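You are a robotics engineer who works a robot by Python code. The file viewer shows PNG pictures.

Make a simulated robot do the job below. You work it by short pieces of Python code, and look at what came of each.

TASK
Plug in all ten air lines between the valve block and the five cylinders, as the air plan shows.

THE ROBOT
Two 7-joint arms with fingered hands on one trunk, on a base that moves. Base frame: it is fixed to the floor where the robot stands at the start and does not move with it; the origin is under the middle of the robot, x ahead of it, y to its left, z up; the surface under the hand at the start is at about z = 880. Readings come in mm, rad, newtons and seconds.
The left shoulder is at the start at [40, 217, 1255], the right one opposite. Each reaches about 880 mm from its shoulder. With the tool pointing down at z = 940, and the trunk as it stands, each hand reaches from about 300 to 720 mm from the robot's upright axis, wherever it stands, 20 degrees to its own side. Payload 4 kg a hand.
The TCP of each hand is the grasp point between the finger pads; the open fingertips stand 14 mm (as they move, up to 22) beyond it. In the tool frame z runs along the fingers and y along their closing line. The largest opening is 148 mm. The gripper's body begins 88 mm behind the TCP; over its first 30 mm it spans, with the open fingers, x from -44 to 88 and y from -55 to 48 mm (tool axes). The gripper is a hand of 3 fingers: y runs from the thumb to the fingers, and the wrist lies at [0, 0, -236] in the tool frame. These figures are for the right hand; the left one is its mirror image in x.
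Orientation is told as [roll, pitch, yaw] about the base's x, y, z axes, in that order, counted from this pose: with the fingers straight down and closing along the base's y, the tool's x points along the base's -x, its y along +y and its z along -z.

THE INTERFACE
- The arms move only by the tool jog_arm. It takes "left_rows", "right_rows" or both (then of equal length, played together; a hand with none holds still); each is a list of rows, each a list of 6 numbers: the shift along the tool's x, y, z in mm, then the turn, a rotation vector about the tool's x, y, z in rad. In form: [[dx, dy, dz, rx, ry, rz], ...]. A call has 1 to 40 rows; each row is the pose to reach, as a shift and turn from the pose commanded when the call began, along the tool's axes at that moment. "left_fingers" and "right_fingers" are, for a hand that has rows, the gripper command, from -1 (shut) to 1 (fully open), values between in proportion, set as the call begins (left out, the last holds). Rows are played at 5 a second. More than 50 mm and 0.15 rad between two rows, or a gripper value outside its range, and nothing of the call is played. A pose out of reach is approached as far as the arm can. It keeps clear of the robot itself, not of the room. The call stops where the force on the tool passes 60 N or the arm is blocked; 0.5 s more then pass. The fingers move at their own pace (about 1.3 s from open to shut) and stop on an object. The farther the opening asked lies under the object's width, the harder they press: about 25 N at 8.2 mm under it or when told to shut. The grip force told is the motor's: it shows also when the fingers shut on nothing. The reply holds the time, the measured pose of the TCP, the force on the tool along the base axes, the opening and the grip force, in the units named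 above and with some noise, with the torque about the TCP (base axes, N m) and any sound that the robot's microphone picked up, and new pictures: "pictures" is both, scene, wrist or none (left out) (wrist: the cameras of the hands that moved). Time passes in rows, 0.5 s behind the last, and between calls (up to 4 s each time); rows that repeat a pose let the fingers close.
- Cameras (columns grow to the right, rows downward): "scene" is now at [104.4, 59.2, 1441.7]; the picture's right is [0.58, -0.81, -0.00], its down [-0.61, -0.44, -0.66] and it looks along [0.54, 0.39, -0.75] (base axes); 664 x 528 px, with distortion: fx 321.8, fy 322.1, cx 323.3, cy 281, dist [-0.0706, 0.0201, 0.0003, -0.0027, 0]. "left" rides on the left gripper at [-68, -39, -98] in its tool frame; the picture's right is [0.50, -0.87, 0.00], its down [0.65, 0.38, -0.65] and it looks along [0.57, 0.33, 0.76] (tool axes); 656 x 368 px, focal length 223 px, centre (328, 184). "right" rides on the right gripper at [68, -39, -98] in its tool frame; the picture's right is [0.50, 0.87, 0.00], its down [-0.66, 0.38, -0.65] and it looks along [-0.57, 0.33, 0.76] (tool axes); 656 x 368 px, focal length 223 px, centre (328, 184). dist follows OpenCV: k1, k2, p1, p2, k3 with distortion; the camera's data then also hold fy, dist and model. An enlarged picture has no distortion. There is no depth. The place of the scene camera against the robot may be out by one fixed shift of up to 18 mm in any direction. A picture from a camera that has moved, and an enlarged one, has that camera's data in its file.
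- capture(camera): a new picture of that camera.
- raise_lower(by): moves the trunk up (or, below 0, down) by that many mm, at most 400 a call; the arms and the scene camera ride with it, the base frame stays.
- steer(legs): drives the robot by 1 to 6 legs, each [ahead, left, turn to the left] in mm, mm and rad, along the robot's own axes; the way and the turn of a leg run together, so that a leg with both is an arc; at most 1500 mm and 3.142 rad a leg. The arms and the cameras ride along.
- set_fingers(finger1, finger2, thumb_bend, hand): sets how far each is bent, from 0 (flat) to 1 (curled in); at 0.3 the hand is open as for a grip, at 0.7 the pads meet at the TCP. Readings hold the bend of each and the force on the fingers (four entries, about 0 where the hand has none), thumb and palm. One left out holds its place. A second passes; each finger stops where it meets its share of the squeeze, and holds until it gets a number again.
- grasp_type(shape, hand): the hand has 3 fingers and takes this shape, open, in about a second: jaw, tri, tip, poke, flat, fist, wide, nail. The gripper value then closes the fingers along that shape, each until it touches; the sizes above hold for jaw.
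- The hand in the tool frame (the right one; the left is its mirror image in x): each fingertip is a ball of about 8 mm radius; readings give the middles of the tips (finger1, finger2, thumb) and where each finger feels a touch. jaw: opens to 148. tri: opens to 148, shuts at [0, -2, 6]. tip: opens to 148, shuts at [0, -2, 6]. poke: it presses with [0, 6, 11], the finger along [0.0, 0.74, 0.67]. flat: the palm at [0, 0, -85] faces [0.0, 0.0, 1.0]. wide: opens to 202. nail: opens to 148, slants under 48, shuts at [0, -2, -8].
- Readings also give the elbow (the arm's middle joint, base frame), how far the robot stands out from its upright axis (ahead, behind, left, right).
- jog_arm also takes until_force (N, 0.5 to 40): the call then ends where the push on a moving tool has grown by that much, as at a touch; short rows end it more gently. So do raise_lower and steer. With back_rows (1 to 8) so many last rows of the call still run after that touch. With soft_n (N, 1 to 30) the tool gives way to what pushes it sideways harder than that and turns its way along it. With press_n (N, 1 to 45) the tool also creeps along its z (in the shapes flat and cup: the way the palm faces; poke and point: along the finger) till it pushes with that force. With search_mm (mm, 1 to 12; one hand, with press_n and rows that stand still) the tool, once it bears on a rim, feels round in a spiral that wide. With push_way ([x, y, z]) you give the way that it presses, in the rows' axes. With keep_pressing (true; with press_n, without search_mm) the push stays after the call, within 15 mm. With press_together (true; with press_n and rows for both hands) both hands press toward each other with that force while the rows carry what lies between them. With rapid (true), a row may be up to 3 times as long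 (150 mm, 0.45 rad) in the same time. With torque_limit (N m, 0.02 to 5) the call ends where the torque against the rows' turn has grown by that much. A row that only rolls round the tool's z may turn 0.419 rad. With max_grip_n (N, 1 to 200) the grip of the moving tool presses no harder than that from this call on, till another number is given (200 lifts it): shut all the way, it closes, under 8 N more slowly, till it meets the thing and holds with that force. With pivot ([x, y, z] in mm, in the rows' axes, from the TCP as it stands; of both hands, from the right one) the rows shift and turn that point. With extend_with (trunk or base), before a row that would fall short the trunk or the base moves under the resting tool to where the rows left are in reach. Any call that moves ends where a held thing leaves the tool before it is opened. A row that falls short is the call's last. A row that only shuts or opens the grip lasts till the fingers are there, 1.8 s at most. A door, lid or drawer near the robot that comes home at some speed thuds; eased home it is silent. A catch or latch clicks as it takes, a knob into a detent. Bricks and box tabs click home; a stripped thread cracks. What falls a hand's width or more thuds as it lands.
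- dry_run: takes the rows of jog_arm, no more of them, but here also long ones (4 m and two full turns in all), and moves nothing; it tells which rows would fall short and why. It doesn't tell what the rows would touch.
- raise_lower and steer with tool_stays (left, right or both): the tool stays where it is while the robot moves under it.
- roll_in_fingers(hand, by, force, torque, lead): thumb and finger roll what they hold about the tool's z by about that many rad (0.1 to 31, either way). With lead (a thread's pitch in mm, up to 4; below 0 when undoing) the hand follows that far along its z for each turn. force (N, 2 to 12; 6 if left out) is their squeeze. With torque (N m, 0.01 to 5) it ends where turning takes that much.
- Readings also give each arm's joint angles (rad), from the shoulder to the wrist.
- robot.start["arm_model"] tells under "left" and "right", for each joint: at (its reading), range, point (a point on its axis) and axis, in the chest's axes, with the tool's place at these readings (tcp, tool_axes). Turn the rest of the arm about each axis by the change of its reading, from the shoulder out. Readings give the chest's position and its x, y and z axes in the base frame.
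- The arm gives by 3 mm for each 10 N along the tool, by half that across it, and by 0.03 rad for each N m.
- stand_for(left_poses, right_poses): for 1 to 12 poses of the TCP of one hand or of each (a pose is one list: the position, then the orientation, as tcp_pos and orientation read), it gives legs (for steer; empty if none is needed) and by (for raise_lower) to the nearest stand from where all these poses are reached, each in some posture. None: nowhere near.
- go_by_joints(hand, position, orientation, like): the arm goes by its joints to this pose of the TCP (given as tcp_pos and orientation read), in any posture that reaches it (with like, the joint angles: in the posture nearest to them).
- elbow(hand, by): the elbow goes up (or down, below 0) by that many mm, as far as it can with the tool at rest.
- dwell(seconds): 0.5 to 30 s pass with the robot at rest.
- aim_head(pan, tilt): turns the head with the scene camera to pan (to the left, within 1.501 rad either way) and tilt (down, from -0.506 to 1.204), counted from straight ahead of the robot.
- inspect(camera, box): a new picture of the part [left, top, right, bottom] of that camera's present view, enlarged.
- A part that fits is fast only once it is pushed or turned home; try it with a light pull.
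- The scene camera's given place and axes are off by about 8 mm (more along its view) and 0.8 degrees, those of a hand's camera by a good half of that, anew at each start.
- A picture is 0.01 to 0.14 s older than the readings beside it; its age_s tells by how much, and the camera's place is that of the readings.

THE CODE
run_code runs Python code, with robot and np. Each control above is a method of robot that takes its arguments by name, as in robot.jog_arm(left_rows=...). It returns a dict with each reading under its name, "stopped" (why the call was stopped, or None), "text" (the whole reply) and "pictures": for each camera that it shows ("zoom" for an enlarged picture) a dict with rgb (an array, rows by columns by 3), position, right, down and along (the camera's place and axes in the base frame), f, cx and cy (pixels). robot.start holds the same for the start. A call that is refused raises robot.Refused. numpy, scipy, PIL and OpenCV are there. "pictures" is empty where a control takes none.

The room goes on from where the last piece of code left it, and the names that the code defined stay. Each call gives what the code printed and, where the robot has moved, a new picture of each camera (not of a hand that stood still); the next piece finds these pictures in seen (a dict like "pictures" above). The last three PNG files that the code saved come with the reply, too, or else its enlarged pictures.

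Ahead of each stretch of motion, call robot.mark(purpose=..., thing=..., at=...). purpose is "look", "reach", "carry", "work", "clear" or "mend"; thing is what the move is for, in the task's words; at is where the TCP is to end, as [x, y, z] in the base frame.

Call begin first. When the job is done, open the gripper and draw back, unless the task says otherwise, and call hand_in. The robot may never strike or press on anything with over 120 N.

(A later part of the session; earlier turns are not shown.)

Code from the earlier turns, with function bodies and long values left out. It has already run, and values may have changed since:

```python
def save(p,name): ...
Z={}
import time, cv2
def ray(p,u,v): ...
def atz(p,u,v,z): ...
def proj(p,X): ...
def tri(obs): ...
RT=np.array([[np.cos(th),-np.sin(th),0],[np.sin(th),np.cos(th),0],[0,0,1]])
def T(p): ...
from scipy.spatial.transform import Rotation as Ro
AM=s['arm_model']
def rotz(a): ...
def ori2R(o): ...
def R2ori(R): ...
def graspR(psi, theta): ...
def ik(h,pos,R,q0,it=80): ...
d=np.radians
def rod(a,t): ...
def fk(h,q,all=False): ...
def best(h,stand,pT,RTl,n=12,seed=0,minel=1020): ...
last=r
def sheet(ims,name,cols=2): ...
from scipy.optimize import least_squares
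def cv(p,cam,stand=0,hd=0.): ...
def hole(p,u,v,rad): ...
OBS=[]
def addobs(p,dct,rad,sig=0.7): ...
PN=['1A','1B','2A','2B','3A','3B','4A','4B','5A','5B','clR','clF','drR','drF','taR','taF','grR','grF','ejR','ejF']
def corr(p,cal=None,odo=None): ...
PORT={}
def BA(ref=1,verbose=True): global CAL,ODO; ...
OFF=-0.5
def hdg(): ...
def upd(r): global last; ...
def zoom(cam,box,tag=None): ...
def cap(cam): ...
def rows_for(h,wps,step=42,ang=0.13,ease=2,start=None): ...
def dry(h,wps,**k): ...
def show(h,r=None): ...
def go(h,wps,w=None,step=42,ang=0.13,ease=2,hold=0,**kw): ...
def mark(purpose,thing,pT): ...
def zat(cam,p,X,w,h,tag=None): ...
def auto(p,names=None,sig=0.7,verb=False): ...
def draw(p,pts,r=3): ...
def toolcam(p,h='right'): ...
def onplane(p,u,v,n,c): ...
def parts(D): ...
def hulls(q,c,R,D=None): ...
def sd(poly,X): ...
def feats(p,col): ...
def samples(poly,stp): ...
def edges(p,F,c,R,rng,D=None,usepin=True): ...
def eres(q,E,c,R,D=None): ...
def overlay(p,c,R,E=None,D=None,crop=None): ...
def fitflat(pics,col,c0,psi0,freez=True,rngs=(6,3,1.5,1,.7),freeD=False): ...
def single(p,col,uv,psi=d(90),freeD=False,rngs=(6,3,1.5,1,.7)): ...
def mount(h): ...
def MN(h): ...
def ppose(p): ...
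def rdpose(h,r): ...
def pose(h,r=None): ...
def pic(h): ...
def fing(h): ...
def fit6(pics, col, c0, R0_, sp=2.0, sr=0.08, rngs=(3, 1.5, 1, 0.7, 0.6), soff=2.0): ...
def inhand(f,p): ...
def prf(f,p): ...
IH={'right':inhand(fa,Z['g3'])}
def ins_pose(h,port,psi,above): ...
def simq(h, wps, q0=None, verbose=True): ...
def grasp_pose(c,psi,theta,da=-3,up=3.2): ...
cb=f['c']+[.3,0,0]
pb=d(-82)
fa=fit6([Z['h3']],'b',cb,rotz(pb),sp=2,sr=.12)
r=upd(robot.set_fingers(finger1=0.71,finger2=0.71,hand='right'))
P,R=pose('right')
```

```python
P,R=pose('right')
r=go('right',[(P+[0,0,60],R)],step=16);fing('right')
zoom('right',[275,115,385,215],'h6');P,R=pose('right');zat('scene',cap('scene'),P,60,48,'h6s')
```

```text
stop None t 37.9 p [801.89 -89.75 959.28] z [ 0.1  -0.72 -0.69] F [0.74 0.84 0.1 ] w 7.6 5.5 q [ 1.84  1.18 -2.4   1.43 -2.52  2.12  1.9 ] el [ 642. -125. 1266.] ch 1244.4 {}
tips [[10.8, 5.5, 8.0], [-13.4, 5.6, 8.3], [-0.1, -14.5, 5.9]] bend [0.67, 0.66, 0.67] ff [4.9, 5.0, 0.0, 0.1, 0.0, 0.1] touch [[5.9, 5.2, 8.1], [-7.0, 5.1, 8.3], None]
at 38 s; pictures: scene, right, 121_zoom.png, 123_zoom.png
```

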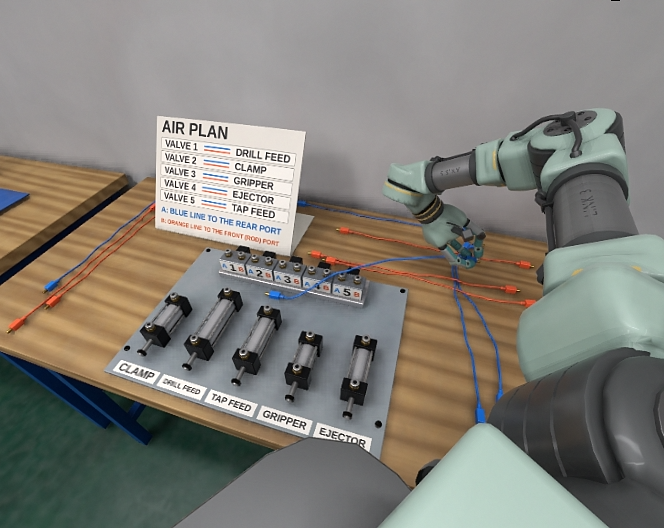

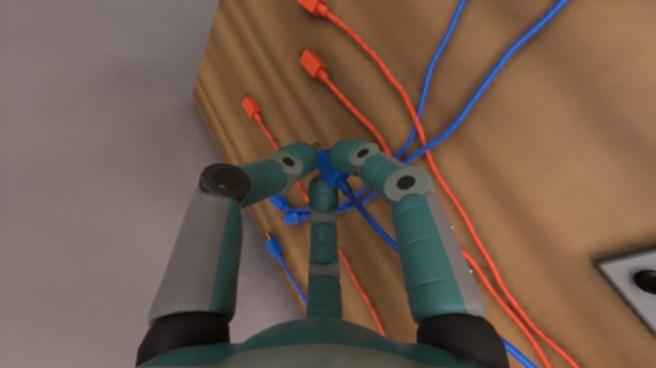

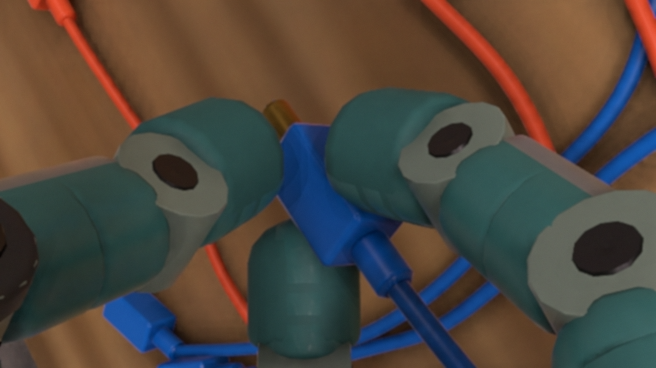

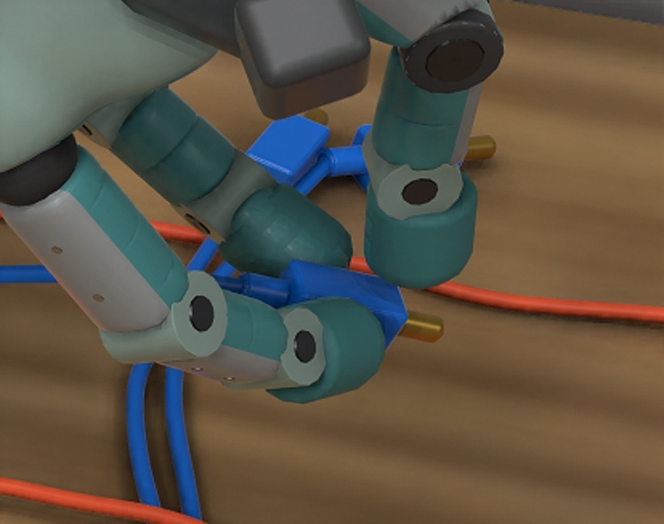

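```python
def feats(p,col):
    im=cv2.GaussianBlur(np.asarray(p['rgb']).astype(np.float32),(0,0),0.8);R,G,B=im[...,0],im[...,1],im[...,2];S=R+G+B+15
    body=((B-G)/S-0.10) if col=='b' else ((R-G)/S-0.27)
    if col=='b': body=np.minimum(body,(B-R)/S-0.14)
    teal=((G-R)/S>0.035)&((B-G)/S<0.06)
    if p['cam']!='scene':
        tc=toolcam2(p);tips=np.array(p['rd'][p['cam']+'_fingertips']);occ=np.zeros(teal.shape,np.uint8)
        for t in tips[[0,2]]:
            er=np.r_[t[:2]/max(np.linalg.norm(t[:2]),1e-6),0];er=np.array([0,-1.,0]) if t is not None and abs(t[0])<4 else np.array([np.sign(t[0])*.866,.5,0])
            for k in np.linspace(0,1,12):
                X=t+k*(30*er+[0,0,-42]);uv=proj(tc,X)[0];rad=(11.5+4*k)*tc['f']/((X-tc['position'])@tc['along'])
                cv2.circle(occ,(int(uv[0]),int(uv[1])),int(rad),1,-1)
        teal&=occ>0
    return im,body,teal
def toolcam2(p):
    q=corr(p);P,R=ppose(p);o=dict(q);o['position']=R.T@(q['position']-P)
    for k in('right','down','along'): o[k]=R.T@q[k]
    return o
def maskscore(p,F,c,R):
    im,body,teal=F;m=np.zeros(body.shape,np.uint8);H=hulls(corr(p),c,R)
    for k in(0,2): cv2.fillConvexPoly(m,np.round(H[k]).astype(np.int32),1)
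    cab=np.zeros_like(m);cv2.fillConvexPoly(cab,np.round(H[1]).astype(np.int32),1)
    ring=(cv2.dilate(m,np.ones((15,15),np.uint8))>0)&(m==0);b=body>0
    return int(((m>0)&b).sum()-2*((m>0)&~b&~teal&(cab==0)).sum()-(ring&b).sum())
def fithand(p,col,ths=(48,58,68),c0=None,extra=[]):
    P,R=ppose(p);h=p['cam'];tips=np.array(p['rd'][h+'_fingertips']);pc=tips[:2].mean(0);F=feats(p,col);cand=[]
    for t in range(int(ths[0])-6,int(ths[-1])+12,5):
        a=np.array([0,-np.cos(d(t)),np.sin(d(t))]);u=np.array([0,-np.sin(d(t)),-np.cos(d(t))]);Rt=np.stack([a,np.cross(u,a),u],1)
        for da in range(-3,9,2):
            for du in(-5,-3.5,-2,-.5,1):
                ct=pc*[0.5,1,1]+da*a+du*u;cand.append((maskscore(p,F,P+R@ct,R@Rt),ct,Rt))
    cand.sort(key=lambda x:-x[0]);out=[]
    for sc_,ct,Rt in cand[:3]:
        f=fit6([p]+extra,col,P+R@ct,R@Rt,sp=1.5,sr=np.array([.05,.12,.07]),rngs=(2,1.2,.8,.6));f['score']=maskscore(p,F,f['c'],f['R']);out.append(f)
    out.sort(key=lambda f:-f['score']);return out
t0=time.time();fs=fithand(Z['h6'],'b')
for f in fs: prf(f,Z['h6']);print(f['score'])
print(time.time()-t0);f=fs[0]
sheet([overlay(Z['h6'],f['c'],f['R'],f['Es'][0]),overlay(Z['h6s'],f['c'],f['R'])],'a.png')
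```

```text
c_tool [-4.83  6.34 19.12] axis_tool [ 0.02 -0.59  0.81] theta 53.9 tip_tool [-4.26 -7.44 38.02] rot [-0.28 -8.07 -1.42] sd [0.47 0.22 0.62] [2.04 0.91 0.64] off [] rms 0.17 [80]
9038
c_tool [-4.83  6.33 19.12] axis_tool [ 0.02 -0.59  0.81] theta 53.9 tip_tool [-4.26 -7.45 38.03] rot [-0.33 -3.09 -1.4 ] sd [0.47 0.23 0.62] [2.05 0.9  0.63] off [] rms 0.19 [80]
9026
c_tool [-4.82  6.32 19.1 ] axis_tool [ 0.02 -0.59  0.81] theta 53.9 tip_tool [-4.26 -7.45 38.01] rot [-0.34 -3.05 -1.37] sd [0.47 0.23 0.63] [2.05 0.9  0.63] off [] rms 0.17 [80]
9017
3.306487560272217
at 38 s; pictures: a.png
```

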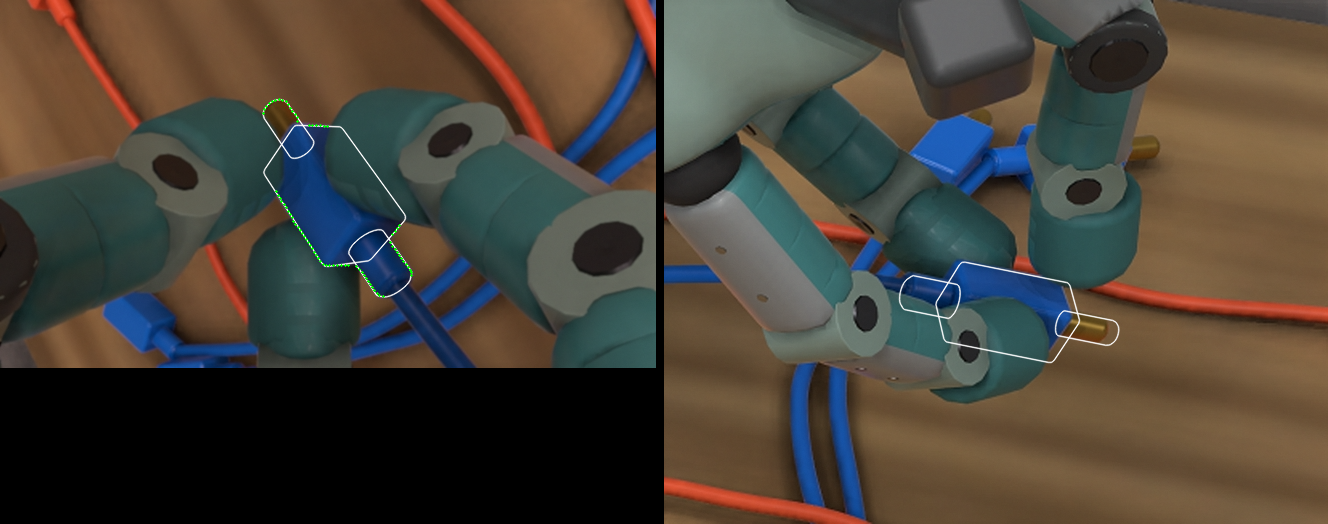

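```python
def fitT(p,col,ct0,Rt0,x0,rngs=(2,1.2,.8,.6),sr=(.05,.15,.06),F=None):
    # pose in tool axes; x tied to the middle between the fingers; free edge bias
    F=F or feats(p,col);q=corr(p);P,R=ppose(p);x=np.zeros(7)
    def un(x): return ct0+x[:3],Rt0@Ro.from_rotvec(x[3:6]).as_matrix()
    for rng in rngs:
        ct,Rt=un(x);E=edges(p,F,P+R@ct,R@Rt,rng,None,rng<1.9)
        def res(x):
            ct,Rt=un(x);return np.r_[(eres(q,E,P+R@ct,R@Rt)-x[6]*(E[:,0]!=1))/0.2,(ct[0]-x0)/0.08,x[1:3]/3,x[3:6]/np.array(sr),x[6]/0.3]
        stp=np.r_[[.03]*3,[.002]*3,.02]
        sol=least_squares(res,x,loss='soft_l1',f_scale=max(rng,1),x_scale=stp*30,jac=lambda x:np.stack([(res(x+e)-res(x-e))/(2*e.sum()) for e in np.diag(stp)],1),max_nfev=20);x=sol.x
    ct,Rt=un(x);C=np.linalg.inv(sol.jac.T@sol.jac)
    return dict(ct=ct,Rt=Rt,c=P+R@ct,R=R@Rt,Es=[E],rms=0.2*np.sqrt(np.mean(sol.fun**2)),n=len(E),bias=x[6],sd=np.sqrt(np.diag(C)),score=maskscore(p,F,P+R@ct,R@Rt))
def xmid(rd,h):
    v=[t[0] for t in rd[h+'_fingertips'][:2]];tc=rd.get(h+'_touch') or []
    if len(tc)>1 and tc[0] is not None and tc[1] is not None: v+=[tc[0][0],tc[1][0]]
    return 0.6*np.mean(v)
def fithand(p,col,tr=(42,80),x0=None,prev=None):
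    P,R=ppose(p);h=p['cam'];tips=np.array(p['rd'][h+'_fingertips']);pc=tips[:2].mean(0);x0=xmid(p['rd'],h) if x0 is None else x0;pc[0]=x0;F=feats(p,col);cand=[]
    for t in range(tr[0],tr[1],5):
        a=np.array([0,-np.cos(d(t)),np.sin(d(t))]);u=np.array([0,-np.sin(d(t)),-np.cos(d(t))]);Rt=np.stack([a,np.cross(u,a),u],1)
        for da in range(-3,10,2):
            for du in(-5,-3.5,-2,-.5,1):
                ct=pc+da*a+du*u;cand.append((maskscore(p,F,P+R@ct,R@Rt),ct,Rt))
    cand.sort(key=lambda x:-x[0]);out=[fitT(p,col,ct,Rt,x0,F=F) for _,ct,Rt in cand[:2]+([(0,*prev)] if prev else [])]
    out.sort(key=lambda f:-f['score']+3000*f['rms']);f=out[0];ct,Rt=f['ct'],f['Rt'];rel=Rt.T@(tips-ct).T
    print('ct',ct,'theta %.1f side %.1f roll %.1f'%(np.degrees(np.arctan2(Rt[2,0],-Rt[1,0])),np.degrees(Rt[0,0]),np.degrees(Rt[0,2])),'tip',ct+23.4*Rt[:,0],'| pinch a,u',rel[[0,2],:2].mean(1),'thumb',rel[[0,2],2],'| bias %.2f rms %.2f n %d'%(f['bias'],f['rms'],f['n']),'sdrot',np.degrees(f['sd'][3:6]))
    return f
for k in('g3','h3','h4','h5','h6'): f=fithand(Z[k],'b')
sheet([overlay(Z['h6'],f['c'],f['R'],f['Es'][0]),overlay(Z['h6s'],f['c'],f['R'])],'a.png')
```

```text
ct [-0.55  8.79  4.14] theta 54.8 side -1.1 roll 0.0 tip [-1.01 -4.69 23.26] | pinch a,u [3.24 2.91] thumb [ 5.96 10.96] | bias -0.23 rms 0.08 n 59 sdrot [1.41 0.83 0.54]
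ct [0.14 3.59 9.45] theta 56.5 side 1.2 roll -1.9 tip [ 0.61 -9.31 28.97] | pinch a,u [-4.02  2.63] thumb [ 0.8  13.83] | bias -0.21 rms 0.11 n 59 sdrot [1.96 0.56 0.42]
ct [-0.15  5.19 10.45] theta 58.2 side -2.9 roll -6.1 tip [-1.33 -7.12 30.32] | pinch a,u [-3.81  1.36] thumb [ 6.49 18.99] | bias -0.22 rms 0.14 n 73 sdrot [1.82 0.63 0.46]
ct [-0.4   2.36 12.47] theta 57.8 side -1.7 roll -5.3 tip [ -1.11 -10.12  32.25] | pinch a,u [-4.62  0.61] thumb [ 3.43 17.66] | bias -0.31 rms 0.14 n 62 sdrot [2.18 0.59 0.43]
ct [-0.56  3.75 12.42] theta 57.9 side -1.5 roll 0.7 tip [-1.2  -8.68 32.24] | pinch a,u [-4.55  0.73] thumb [ 4.16 18.93] | bias -0.42 rms 0.08 n 67 sdrot [1.89 0.49 0.35]
at 38 s; pictures: a.png
```

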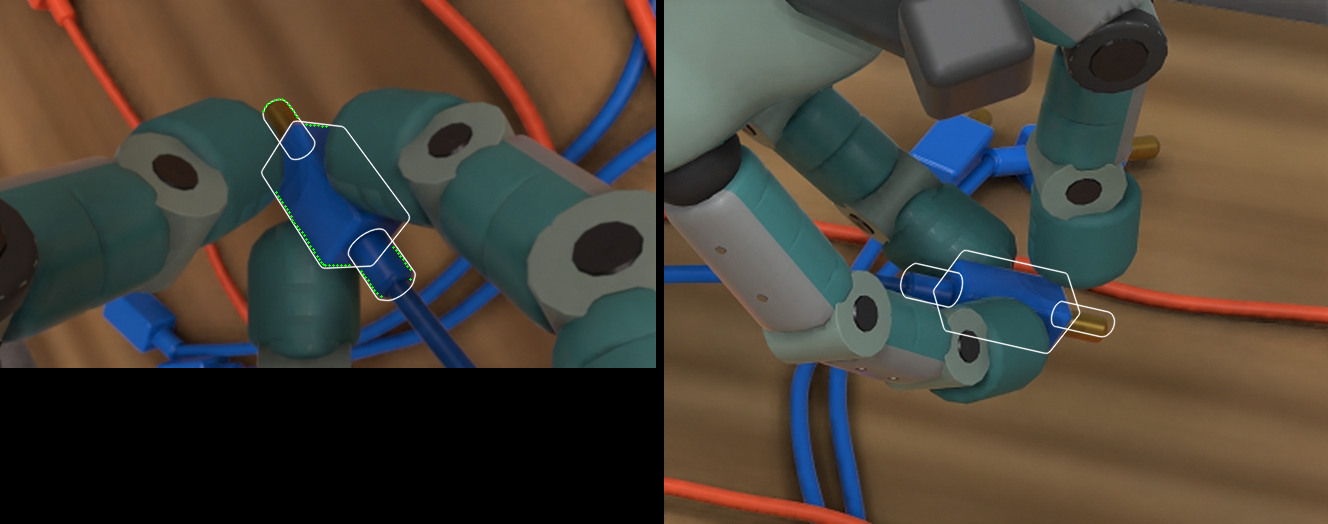

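```python
def hz(h,tag=None): return zoom(h,[275,112,385,212] if h=='right' else [271,112,381,212],tag)
r=upd(robot.set_fingers(finger1=0.78,finger2=0.78,hand='right'));show('right');fing('right')
p=hz('right','h7');f=fithand(p,'b');P,R=pose('right');zat('scene',cap('scene'),P,60,48,'h7s')
sheet([overlay(p,f['c'],f['R'],f['Es'][0]),overlay(Z['h7s'],f['c'],f['R'])],'a.png')
```

```text
stop None t 38.9 p [801.9  -89.77 959.09] z [ 0.1  -0.72 -0.69] F [-0.21  0.37  0.7 ] w 5.3 7.5 q [ 1.83  1.18 -2.4   1.43 -2.52  2.12  1.9 ] el [ 642. -125. 1266.] ch 1244.4 {}
tips [[11.8, 1.7, 7.5], [-12.4, 3.1, 7.1], [-0.1, -14.5, 5.9]] bend [0.68, 0.67, 0.67] ff [7.3, 7.3, 0.0, 0.0, 0.0, 0.0] touch [[6.1, 2.3, 7.5], [-7.0, 3.1, 7.2], None]
ct [-0.23  1.03 11.36] theta 55.2 side -1.5 roll -1.2 tip [ -0.85 -12.32  30.57] | pinch a,u [-4.11  1.2 ] thumb [ 4.38 15.86] | bias -0.39 rms 0.08 n 62 sdrot [2.28 0.51 0.42]
at 39 s; pictures: scene, a.png
```

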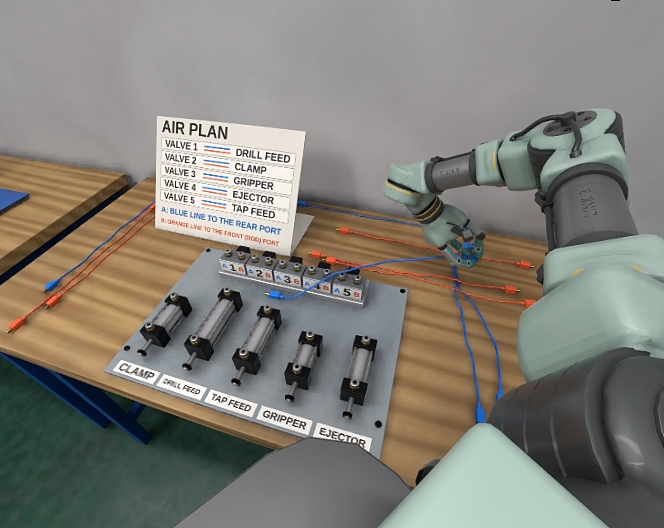

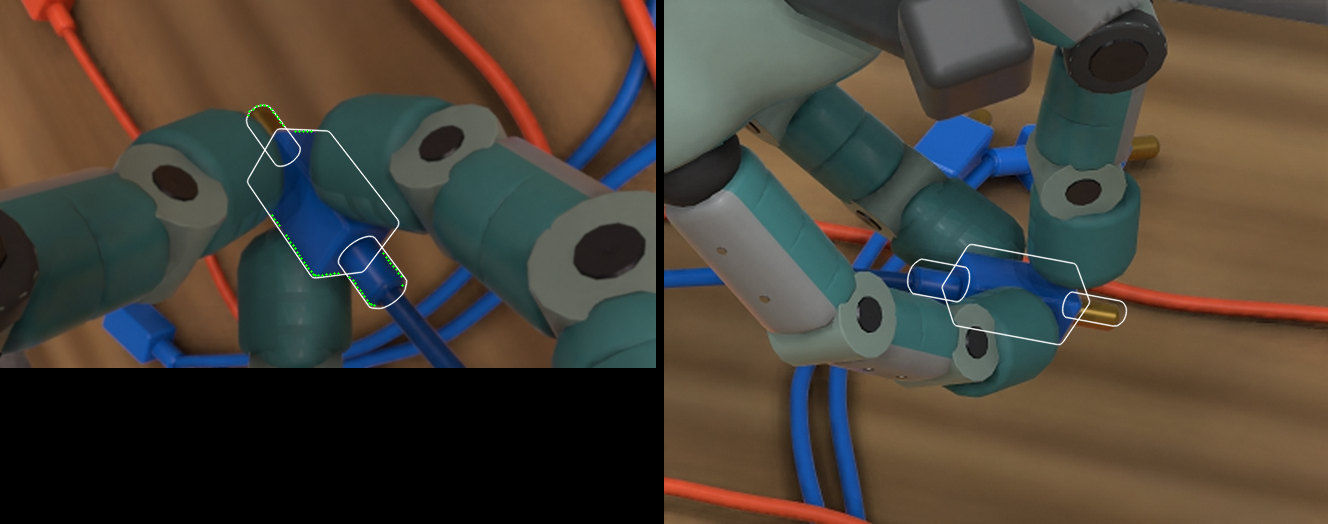

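```python
IH['right']=(f['ct'],f['Rt'])
ps=cap('scene');print([atz(corr(Z['m3']),*uv,882)[:2] for uv in[(228,5),(262,75),(283,160),(315,240),(322,380)]],atz(corr(Z['m1']),613,286,885))
g=lambda psi,t:graspR(d(psi),d(t))
for ps_,t_ in[(-45,70),(-20,60),(0,50),(-30,45),(20,60)]:
    A=[([745,-25,1150],g((-82+ps_)/2,50)),([670,-10,1250],g(ps_,t_)),([650,-60,1380],g(ps_,t_))]
    print(ps_,t_);dry('right',A);print(simq('right',A,verbose=False))
```

```text
[array([735.6 , -79.12]), array([683.6 , -98.69]), array([ 624.28, -108.78]), array([ 576.39, -123.55]), array([ 497.34, -122.79])] [734.54  30.61 885.  ]
-45 70
15 right hand would fall short: row 6, 7, 8, 9, 10, 11, 12, 13, 14, 15 (row 6: joint 3, 5 at its end (1 is at the shoulder); short by 11.0 mm and 0.017 rad; another posture of the arm reaches the last pose; with extend_with the robot looks for a place from which the rows are in reach)
right fingertips at the last pose, as now bent (base frame): [[644.0, 94.0, 1376.0], [656.0, 115.0, 1375.0], [654.0, 102.0, 1393.0]]
[ 2.97  0.65 -2.57  2.27 -2.86  2.86  0.94]
-20 60
15 right hand would fall short: row 5, 6, 7, 8, 9, 10, 11, 12, 13, 14, 15 (row 5: joint 3, 5 at its end (1 is at the shoulder); short by 16.0 mm and 0.052 rad; another posture of the arm reaches the last pose; with extend_with the robot looks for a place from which the rows are in reach)
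right fingertips at the last pose, as now bent (base frame): [[649.0, 95.0, 1375.0], [651.0, 119.0, 1374.0], [658.0, 106.0, 1391.0]]
[ 2.97  1.   -2.57  2.41 -2.86  2.86  0.5 ]
0 50
17 right hand would fall short: row 5, 6, 7, 8, 9, 10, 11, 12, 13, 14, 15, 16, 17 (row 5: joint 3, 5 at its end (1 is at the shoulder); short by 28.0 mm and 0.105 rad; another posture of the arm reaches the last pose; with extend_with the robot looks for a place from which the rows are in reach)
right fingertips at the last pose, as now bent (base frame): [[652.0, 97.0, 1375.0], [645.0, 120.0, 1374.0], [659.0, 111.0, 1388.0]]
[ 2.97  1.45 -1.83  2.45 -2.86  2.86 -1.06]
-30 45
14 right hand would fall short: row 5, 6, 7, 8, 9, 10, 11, 12, 13, 14 (row 5: joint 3, 5 at its end (1 is at the shoulder); short by 6.0 mm and 0.017 rad; another posture of the arm reaches the last pose; with extend_with the robot looks for a place from which the rows are in reach)
right fingertips at the last pose, as now bent (base frame): [[645.0, 95.0, 1374.0], [651.0, 118.0, 1373.0], [659.0, 103.0, 1387.0]]
[ 2.97  0.96 -2.57  2.13 -2.82  2.86  0.49]
20 60
20 right hand would fall short: row 5, 6, 7, 8, 9, 10, 11, 12, 13, 14, 15, 16, 17, 18, 19, 20 (row 5: joint 3, 5 at its end (1 is at the shoulder); short by 20.0 mm and 0.087 rad; another posture of the arm reaches the last pose; with extend_with the robot looks for a place from which the rows are in reach)
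right fingertips at the last pose, as now bent (base frame): [[656.0, 100.0, 1375.0], [642.0, 120.0, 1374.0], [655.0, 115.0, 1391.0]]
[ 1.09  2.13 -0.13  2.35 -2.14  1.85  0.45]
at 39 s; pictures: scene
```

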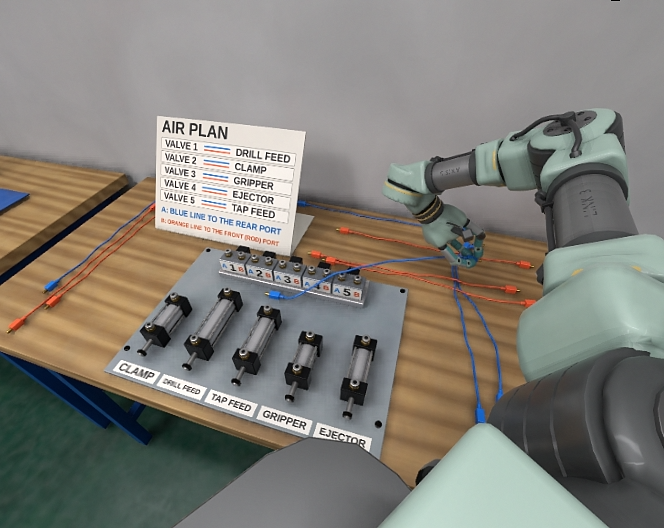

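```python
def chest():
    C=RT.T@np.array(last['chest axes']).T;U,_,Vt=np.linalg.svd(C);return U@Vt,T(last['chest position'])
def plan(h,pts,Rend=None,q0=None,wp=1/8.,lim=0.35,Rmid={},verbose=True,qinit=None,wq=(1,1,1,1,.7,.7,.5)):
    # pts: TCP positions; returns waypoints with orientations that keep the joints comfortable
    C,c=chest();q0=np.array(q0 if q0 is not None else last[h+'_joint angles']);rg=np.array(AM[h]['range']);N=len(pts);wq=np.array(wq)
    off=(pose(h)[0]-(C@fk(h,np.array(last[h+'_joint angles']))[0]+c));pts=[C.T@(np.array(p,float)-c-off) for p in pts]
    Rs={k:C.T@v for k,v in Rmid.items()}
    if Rend is not None: Rs[N-1]=C.T@Rend
    def rj(x):
        Q=x.reshape(N,7);r=[];J=[]
        for i in range(N):
            p,R,P,A=fk(h,Q[i],True);Jp=np.cross(A,p-P).T;w=wp if i not in Rs else 1.
            def add(v,M,j=i,M2=None):
                B=np.zeros((len(v),N*7));B[:,7*j:7*j+7]=M
                if M2 is not None and j>0: B[:,7*j-7:7*j]=M2
                r.append(v);J.append(B)
            add((p-pts[i])*w,Jp*w)
            if i in Rs: add(Ro.from_matrix(R@Rs[i].T).as_rotvec()*60,A.T*60)
            add((Q[i]-(Q[i-1] if i else q0))*wq*2,np.diag(wq*2),i,-np.diag(wq*2))
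            lo=np.minimum(Q[i]-rg[:,0]-lim,0);hi=np.maximum(Q[i]-rg[:,1]+lim,0);add((lo+hi)*6,np.diag(((lo<0)|(hi>0))*6.))
            ez=(C@P[3]+c)[2]
            add(np.array([min(ez-1090,0)/25]),np.r_[(np.cross(A[:3],P[3]-P[:3])@C[2])*(ez<1090)/25,np.zeros(4)][None])
            s6=max(0.55-abs(Q[i][5]),0);add(np.array([s6*2]),(-np.sign(Q[i][5])*2*(s6>0)*np.eye(7)[5])[None])
        return np.concatenate(r),np.vstack(J)
    x=(np.tile(q0,N) if qinit is None else np.linspace(q0,qinit,N+1)[1:].ravel());cache={}
    def f_(x): cache['r']=rj(x);return cache['r'][0]
    sol=least_squares(f_,x,jac=lambda x:rj(x)[1],max_nfev=80);Q=sol.x.reshape(N,7);W=[]
    for i,q in enumerate(Q):
        p,R,P,A=fk(h,q,True);Rw=C@(Rs[i] if i in Rs else R);pw=C@(pts[i] if i in Rs else p)+c+off;W.append((pw,Rw))
        if verbose: print(pw.round(),'z',Rw[:,2],'q',q,'el',(C@P[3]+c).round(),'wr',(C@P[5]+c).round())
    plan.cost=sol.cost;plan.Q=Q
    return W
W=plan('right',[[770,-50,1070],[735,-20,1170],[690,-20,1270],[680,-55,1380],[670,100,1320],[670,220,1190],[676,290,1080],ins_pose('right','3A',d(-50),25)[0]],ins_pose('right','3A',d(-50),25)[1])
print(plan.cost);dry('right',W[:4]);dry('right',W);
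```

```text
[ 770.  -50. 1070.] z [-0.28 -0.04 -0.96] q [ 2.12  1.44 -2.04  1.27 -2.28  2.42  1.86] el [ 615. -215. 1271.] wr [ 835.  -44. 1297.]
[ 735.  -20. 1170.] z [-0.41  0.51 -0.75] q [ 2.2   1.58 -1.8   1.21 -1.93  2.49  1.82] el [ 594. -257. 1253.] wr [ 832. -145. 1348.]
[ 690.  -20. 1270.] z [-0.54  0.73 -0.42] q [ 2.2   1.65 -1.63  1.21 -1.57  2.52  1.78] el [ 582. -276. 1243.] wr [ 818. -196. 1370.]
[ 680.  -55. 1380.] z [-0.55  0.83 -0.09] q [ 2.22  1.66 -1.44  1.1  -1.29  2.46  1.75] el [ 578. -280. 1246.] wr [ 809. -255. 1402.]
[ 670.  100. 1320.] z [-0.64  0.66 -0.4 ] q [ 2.02  1.4  -1.51  1.22 -1.27  2.24  1.71] el [ 619. -204. 1286.] wr [ 820.  -60. 1415.]
[ 670.  220. 1190.] z [-0.58  0.5  -0.64] q [ 1.8   1.18 -1.58  1.26 -1.32  1.92  1.67] el [ 642. -121. 1282.] wr [ 806.   98. 1343.]
[ 676.  290. 1080.] z [-0.45  0.44 -0.78] q [ 1.64  1.03 -1.63  1.26 -1.37  1.6   1.63] el [ 648.  -64. 1258.] wr [ 781.  181. 1264.]
[ 681.  306. 1010.] z [-0.37  0.43 -0.82] q [ 1.54  1.   -1.65  1.28 -1.4   1.41  1.59] el [ 648.  -51. 1234.] wr [ 768.  199. 1204.]
2.3057552828724637
22 every row is in reach
right fingertips at the last pose, as now bent (base frame): [[660.0, 118.0, 1387.0], [676.0, 133.0, 1377.0], [664.0, 118.0, 1367.0]]
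35 every row is in reach
right fingertips at the last pose, as now bent (base frame): [[570.0, 462.0, 1006.0], [584.0, 482.0, 1006.0], [589.0, 463.0, 997.0]]
at 39 s; pictures: scene
```

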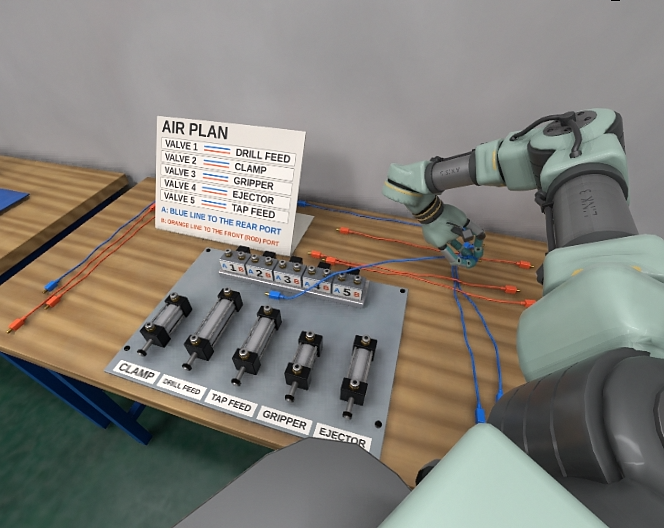

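```python
W=plan('right',[[770,-45,1060],[730,-10,1150],[670,-10,1240],[655,-55,1340],[660,100,1300],[670,220,1190],[676,290,1080],ins_pose('right','3A',d(-50),25)[0]],ins_pose('right','3A',d(-50),25)[1],verbose=False)
rr=dry('right',W[:4])
if 'every row' in rr['text']:
    mark('mend','blue air line, lift it off the valve block',W[3][0])
    r=go('right',W[:4],step=32);fing('right')
    p=hz('right','h8');f=fithand(p,'b',prev=IH['right'])
    sheet([overlay(p,f['c'],f['R'],f['Es'][0])],'a.png',1)
```

```text
21 every row is in reach
right fingertips at the last pose, as now bent (base frame): [[637.0, 112.0, 1348.0], [650.0, 127.0, 1335.0], [640.0, 109.0, 1327.0]]
stop None t 44.6 p [ 657.74  -53.47 1339.32] z [-0.62  0.77 -0.14] F [-0.41  0.   -0.7 ] w 5.5 7.5 q [ 2.4   1.7  -1.67  1.19 -1.35  2.55  1.77] el [ 576. -280. 1224.] ch 1238.2 {}
tips [[10.5, 1.8, 7.0], [-13.4, 2.3, 6.8], [-0.1, -14.5, 5.9]] bend [0.68, 0.67, 0.67] ff [7.4, 7.8, 0.0, 0.0, 0.0, 0.0] touch [[5.7, 2.3, 7.5], [-7.8, 3.0, 7.1], None]
ct [-0.75  1.3  12.93] theta 52.1 side 4.0 roll -2.3 tip [  0.88 -13.04  31.34] | pinch a,u [-5.25  3.13] thumb [ 4.2  16.76] | bias -0.20 rms 0.10 n 76 sdrot [1.91 0.55 0.43]
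at 46 s; pictures: scene, right, a.png
```

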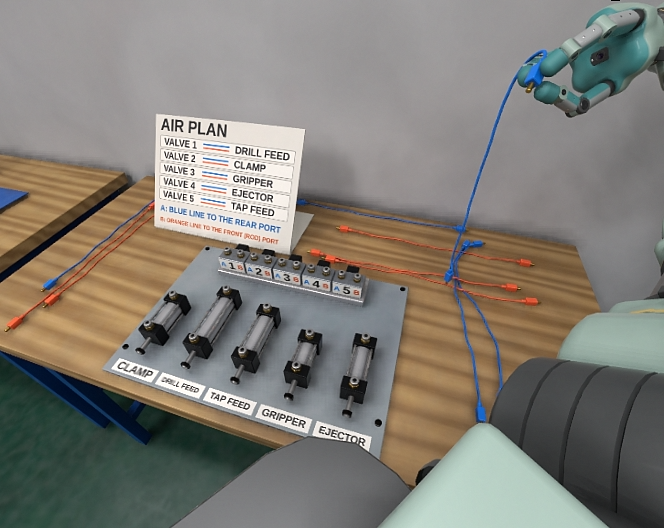

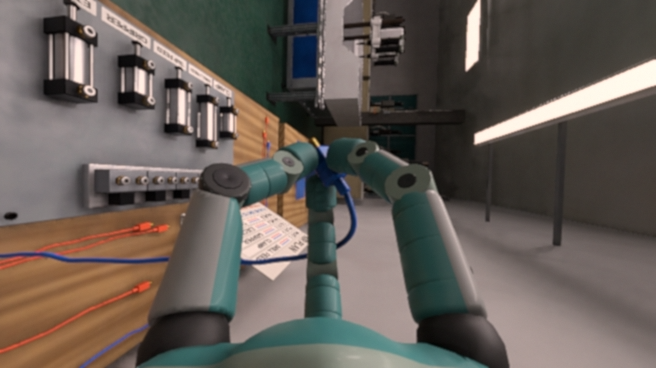

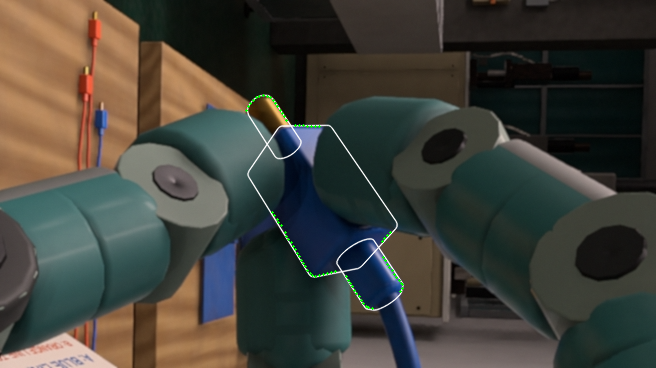

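```python
zoom('scene',[400,230,510,318],'k1');zoom('scene',[490,20,620,125],'k2');zoom('right',[0,200,200,312],'k3')
sheet([Z['k1'],Z['k2'],Z['k3']],'a.png')
print([atz(corr(Z['k1']),330,270,z) for z in(900,930,960,990)])
```

```text
[array([788.39, -73.91, 900.  ]), array([754.84, -65.29, 930.  ]), array([721.3 , -56.67, 960.  ]), array([687.76, -48.05, 990.  ])]
at 52 s; pictures: a.png
```

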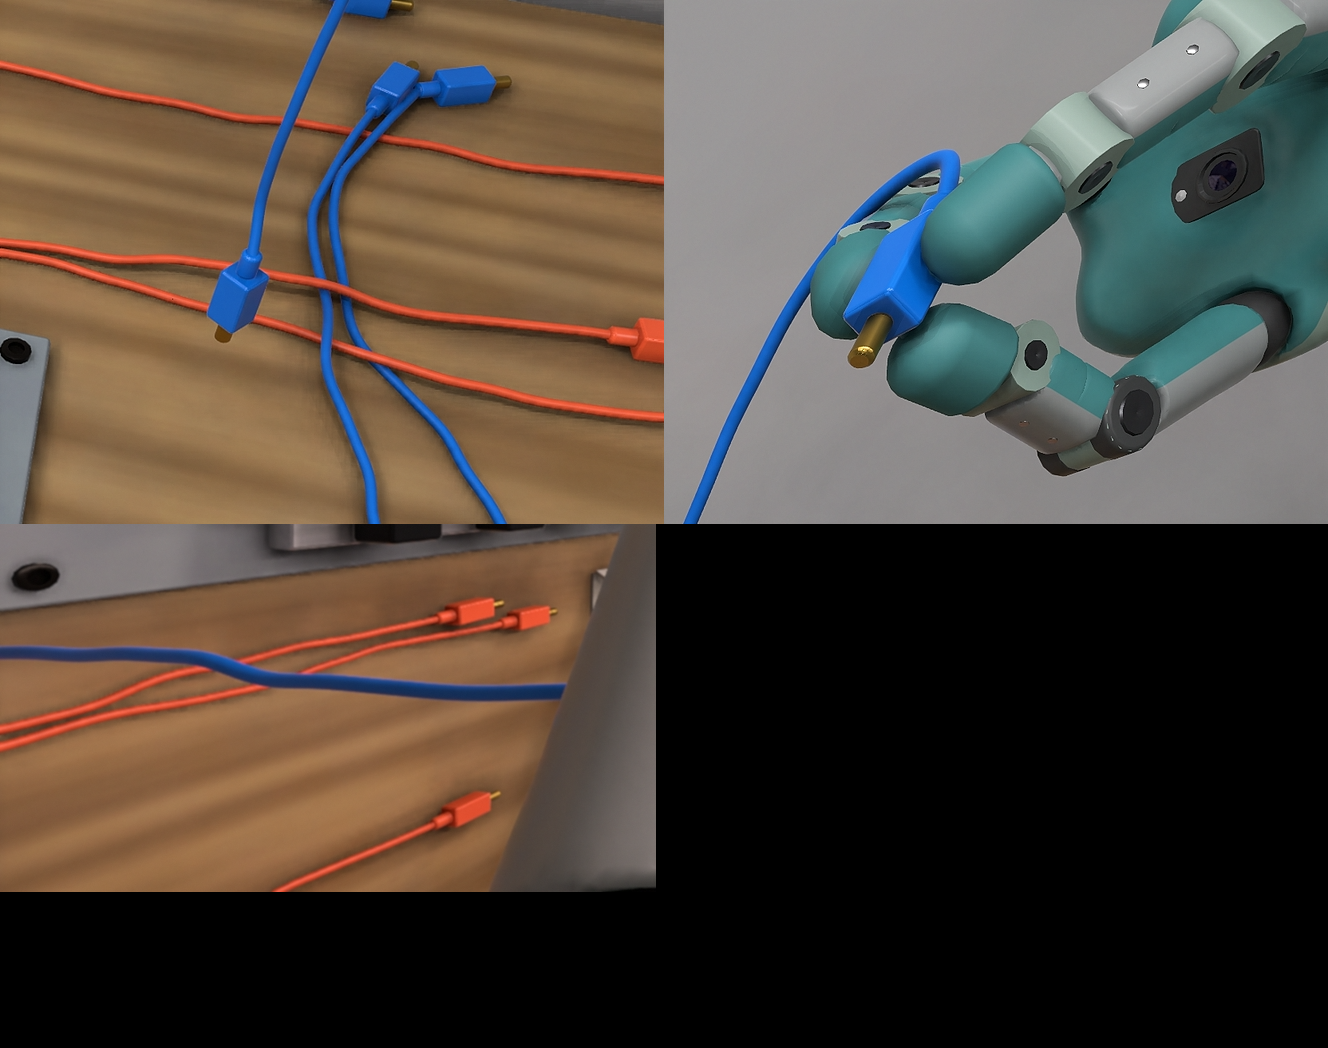

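```python
r0=upd(robot.jog_arm(right_rows=[[0,0,0,0,0,0]])) if False else None
IH['right']=(f['ct'],f['Rt']);E=ins_pose('right','3A',d(-50),20)
W=plan('right',[[625,-62,1295],[632,30,1225],[655,165,1135],[674,270,1050],E[0]],E[1],verbose=True)
rr=dry('right',W)
if 'every row' in rr['text']:
    mark('carry','blue air line to valve 3 A',E[0])
    r=go('right',W,step=32);fing('right')
    p=hz('right','j1');f=fithand(p,'b',prev=IH['right'])
    pr=pic('right');ps=cap('scene')
    zat('right',pr,PORT['3A'],130,73,'j1p');zat('scene',ps,PORT['3A']+[0,0,20],60,48,'j1s')
    sheet([overlay(p,f['c'],f['R'],f['Es'][0]),draw(Z['j1p'],{n:proj(corr(Z['j1p']),PORT[n])[0]+OFF for n in PN[:10]}),draw(overlay(Z['j1s'],f['c'],f['R']),{n:proj(corr(Z['j1s']),PORT[n])[0]+OFF for n in PN[:10]}),Z['j1s']],'a.png')
```

```text
[ 625.  -62. 1295.] z [-0.58  0.81 -0.11] q [ 2.53  1.91 -1.75  1.45 -1.25  2.34  1.65] el [ 543. -310. 1159.] wr [ 763. -256. 1322.]
[ 632.   30. 1225.] z [-0.4   0.86 -0.33] q [ 2.62  1.95 -1.94  1.76 -1.32  1.89  1.54] el [ 541. -304. 1139.] wr [ 726. -176. 1304.]
[ 655.  164. 1136.] z [-0.02  0.86 -0.51] q [ 2.63  1.84 -2.34  2.1  -1.62  1.09  1.43] el [ 563. -287. 1162.] wr [ 661.  -43. 1257.]
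[ 672.  256. 1053.] z [ 0.1   0.95 -0.28] q [ 3.12  2.16 -3.    2.04 -1.98  0.76  1.31] el [ 547. -221. 1039.] wr [ 648.   27. 1120.]
[ 681.  303. 1005.] z [-0.33  0.52 -0.79] q [ 3.92  2.51 -3.2   1.4  -2.76  2.35  1.2 ] el [ 591.   -3. 1050.] wr [ 758.  173. 1190.]
27 every row is in reach
right fingertips at the last pose, as now bent (base frame): [[568.0, 461.0, 1003.0], [581.0, 480.0, 1005.0], [586.0, 462.0, 994.0]]
stop None t 66.6 p [ 675.8   305.51 1008.7 ] z [-0.33  0.52 -0.79] F [-1.78 -0.47 -0.7 ] w 5.6 7.3 q [ 1.07  1.   -0.89  1.42 -1.84  1.61  1.64] el [ 638.  -73. 1150.] ch 1238.1 {}
tips [[10.5, 1.8, 7.0], [-13.4, 2.3, 6.8], [-0.1, -14.5, 5.9]] bend [0.68, 0.67, 0.67] ff [7.5, 7.5, 0.0, 0.1, 0.0, 0.0] touch [[5.9, 1.0, 6.9], [-7.8, 2.1, 7.1], None]
ct [-0.73 -0.29 13.31] theta 48.9 side 3.2 roll -0.1 tip [  0.59 -15.66  30.9 ] | pinch a,u [-6.4   2.45] thumb [ 3.8  15.57] | bias -0.29 rms 0.09 n 79 sdrot [1.5  0.6  0.41]
at 67 s; pictures: scene, right, a.png
```

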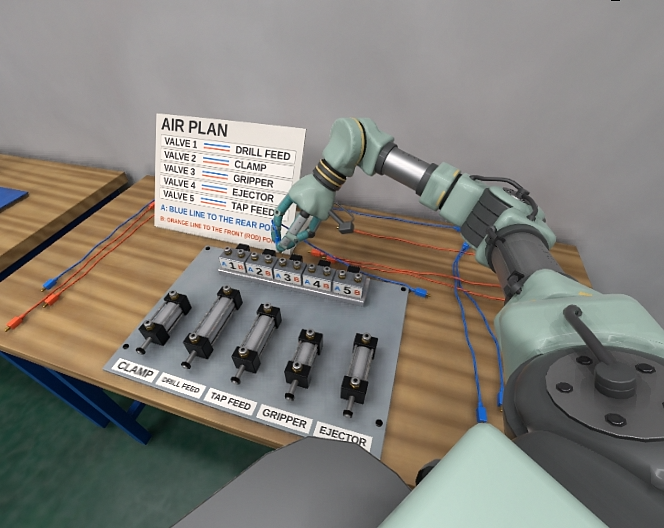

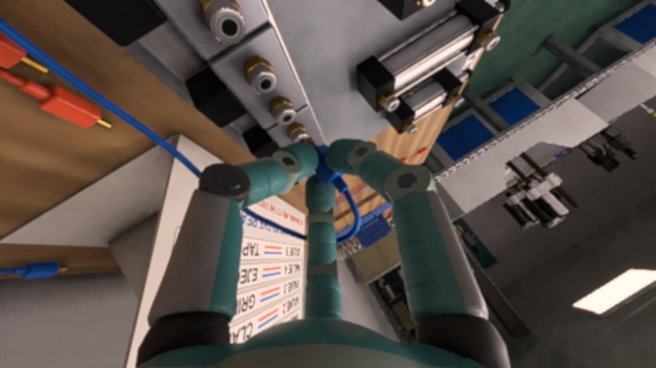

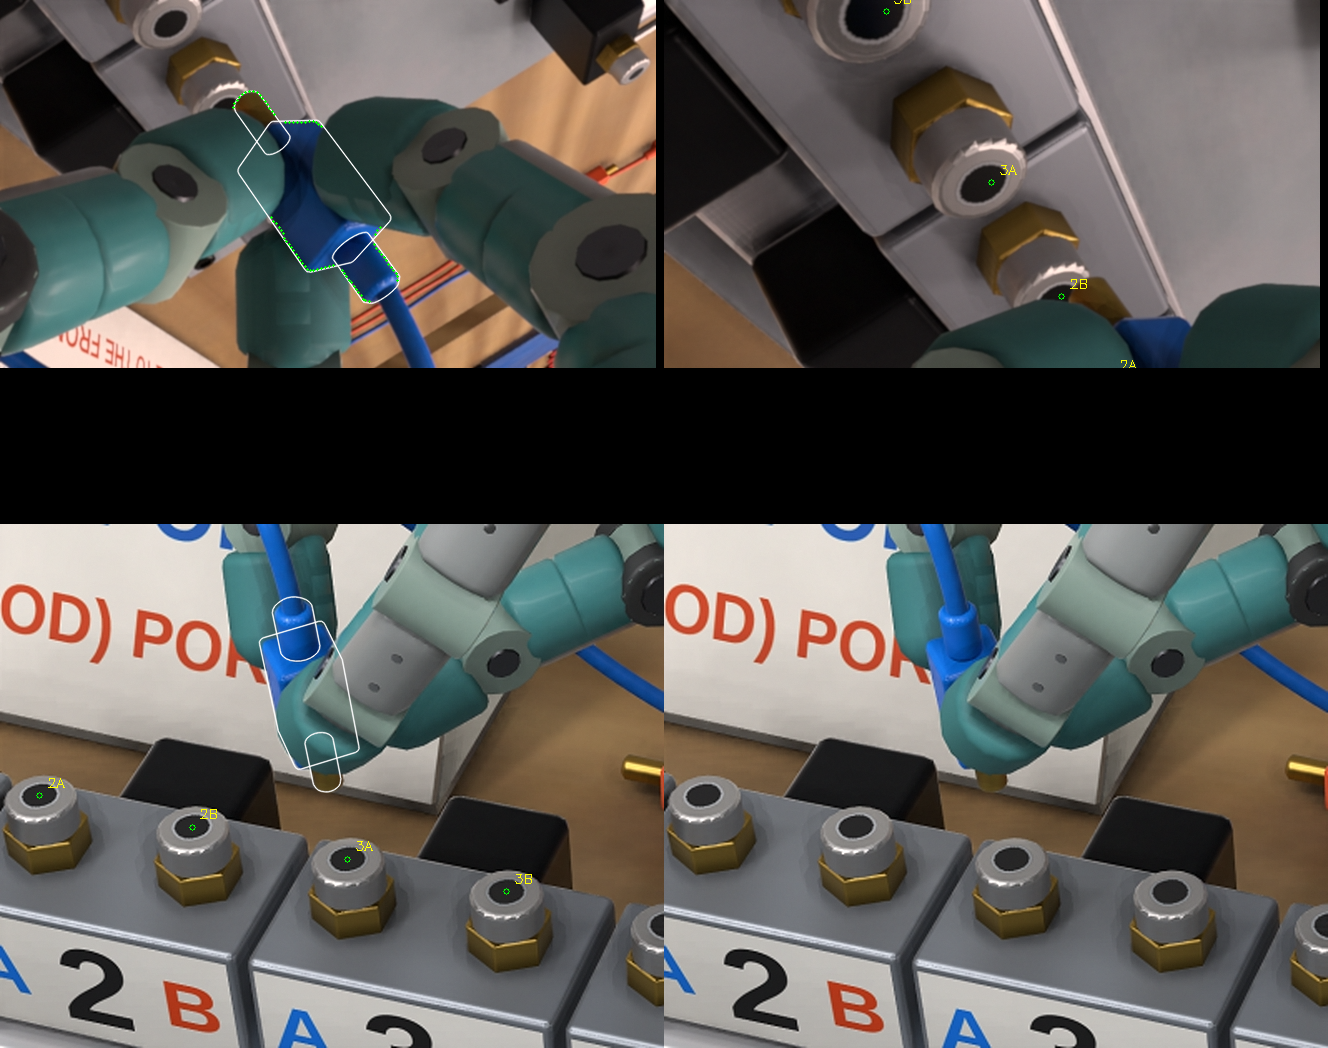

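```python
IH['right']=(f['ct'],f['Rt'])
u,v,_=hole(Z['j1p'],319,185,18);Xw=atz(corr(Z['j1p']),u-OFF,v-OFF,PORT['3A'][2]);print(Xw,PORT['3A'])
OBS.append((Z['j1p'],'3A',u,v,1.0))
X=(Xw+PORT['3A'])/2
E=ins_pose('right',X,d(-50),3)
r=go('right',[E],step=10,ang=0.05);fing('right')
p=hz('right','j2');f=fithand(p,'b',prev=IH['right']);ps=cap('scene');zat('scene',ps,PORT['3A']+[0,0,15],60,48,'j2s')
tip=f['c']+23.4*f['R'][:,0];print('tip-port',tip-X,'axis',f['R'][:,0])
sheet([draw(overlay(p,f['c'],f['R'],f['Es'][0]),{'':proj(corr(p),X)[0]+OFF}),Z['j2s'],p],'a.png')
```

```text
[677.48 310.52 952.6 ] [676.36 311.23 952.6 ]
stop None t 68.9 p [681.89 303.33 988.07] z [-0.39  0.54 -0.75] F [-0.2  -0.36 -0.6 ] w 5.6 7.3 q [ 1.03  0.98 -0.88  1.3  -1.76  1.61  1.49] el [ 634.  -65. 1140.] ch 1238.1 {}
tips [[10.5, 1.8, 7.0], [-13.4, 2.3, 6.8], [-0.1, -14.5, 5.9]] bend [0.68, 0.67, 0.67] ff [7.5, 7.5, 0.0, 0.0, 0.0, 0.0] touch [[6.3, 2.0, 6.4], [-7.6, 3.2, 6.2], None]
ct [-0.64 -0.4  13.18] theta 48.7 side 3.2 roll 0.3 tip [  0.66 -15.81  30.74] | pinch a,u [-6.37  2.3 ] thumb [ 3.85 15.4 ] | bias -0.28 rms 0.09 n 78 sdrot [1.47 0.59 0.41]
tip-port [ 0.47 -0.22  1.99] axis [-0.  0. -1.]
at 69 s; pictures: scene, right, a.png
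```

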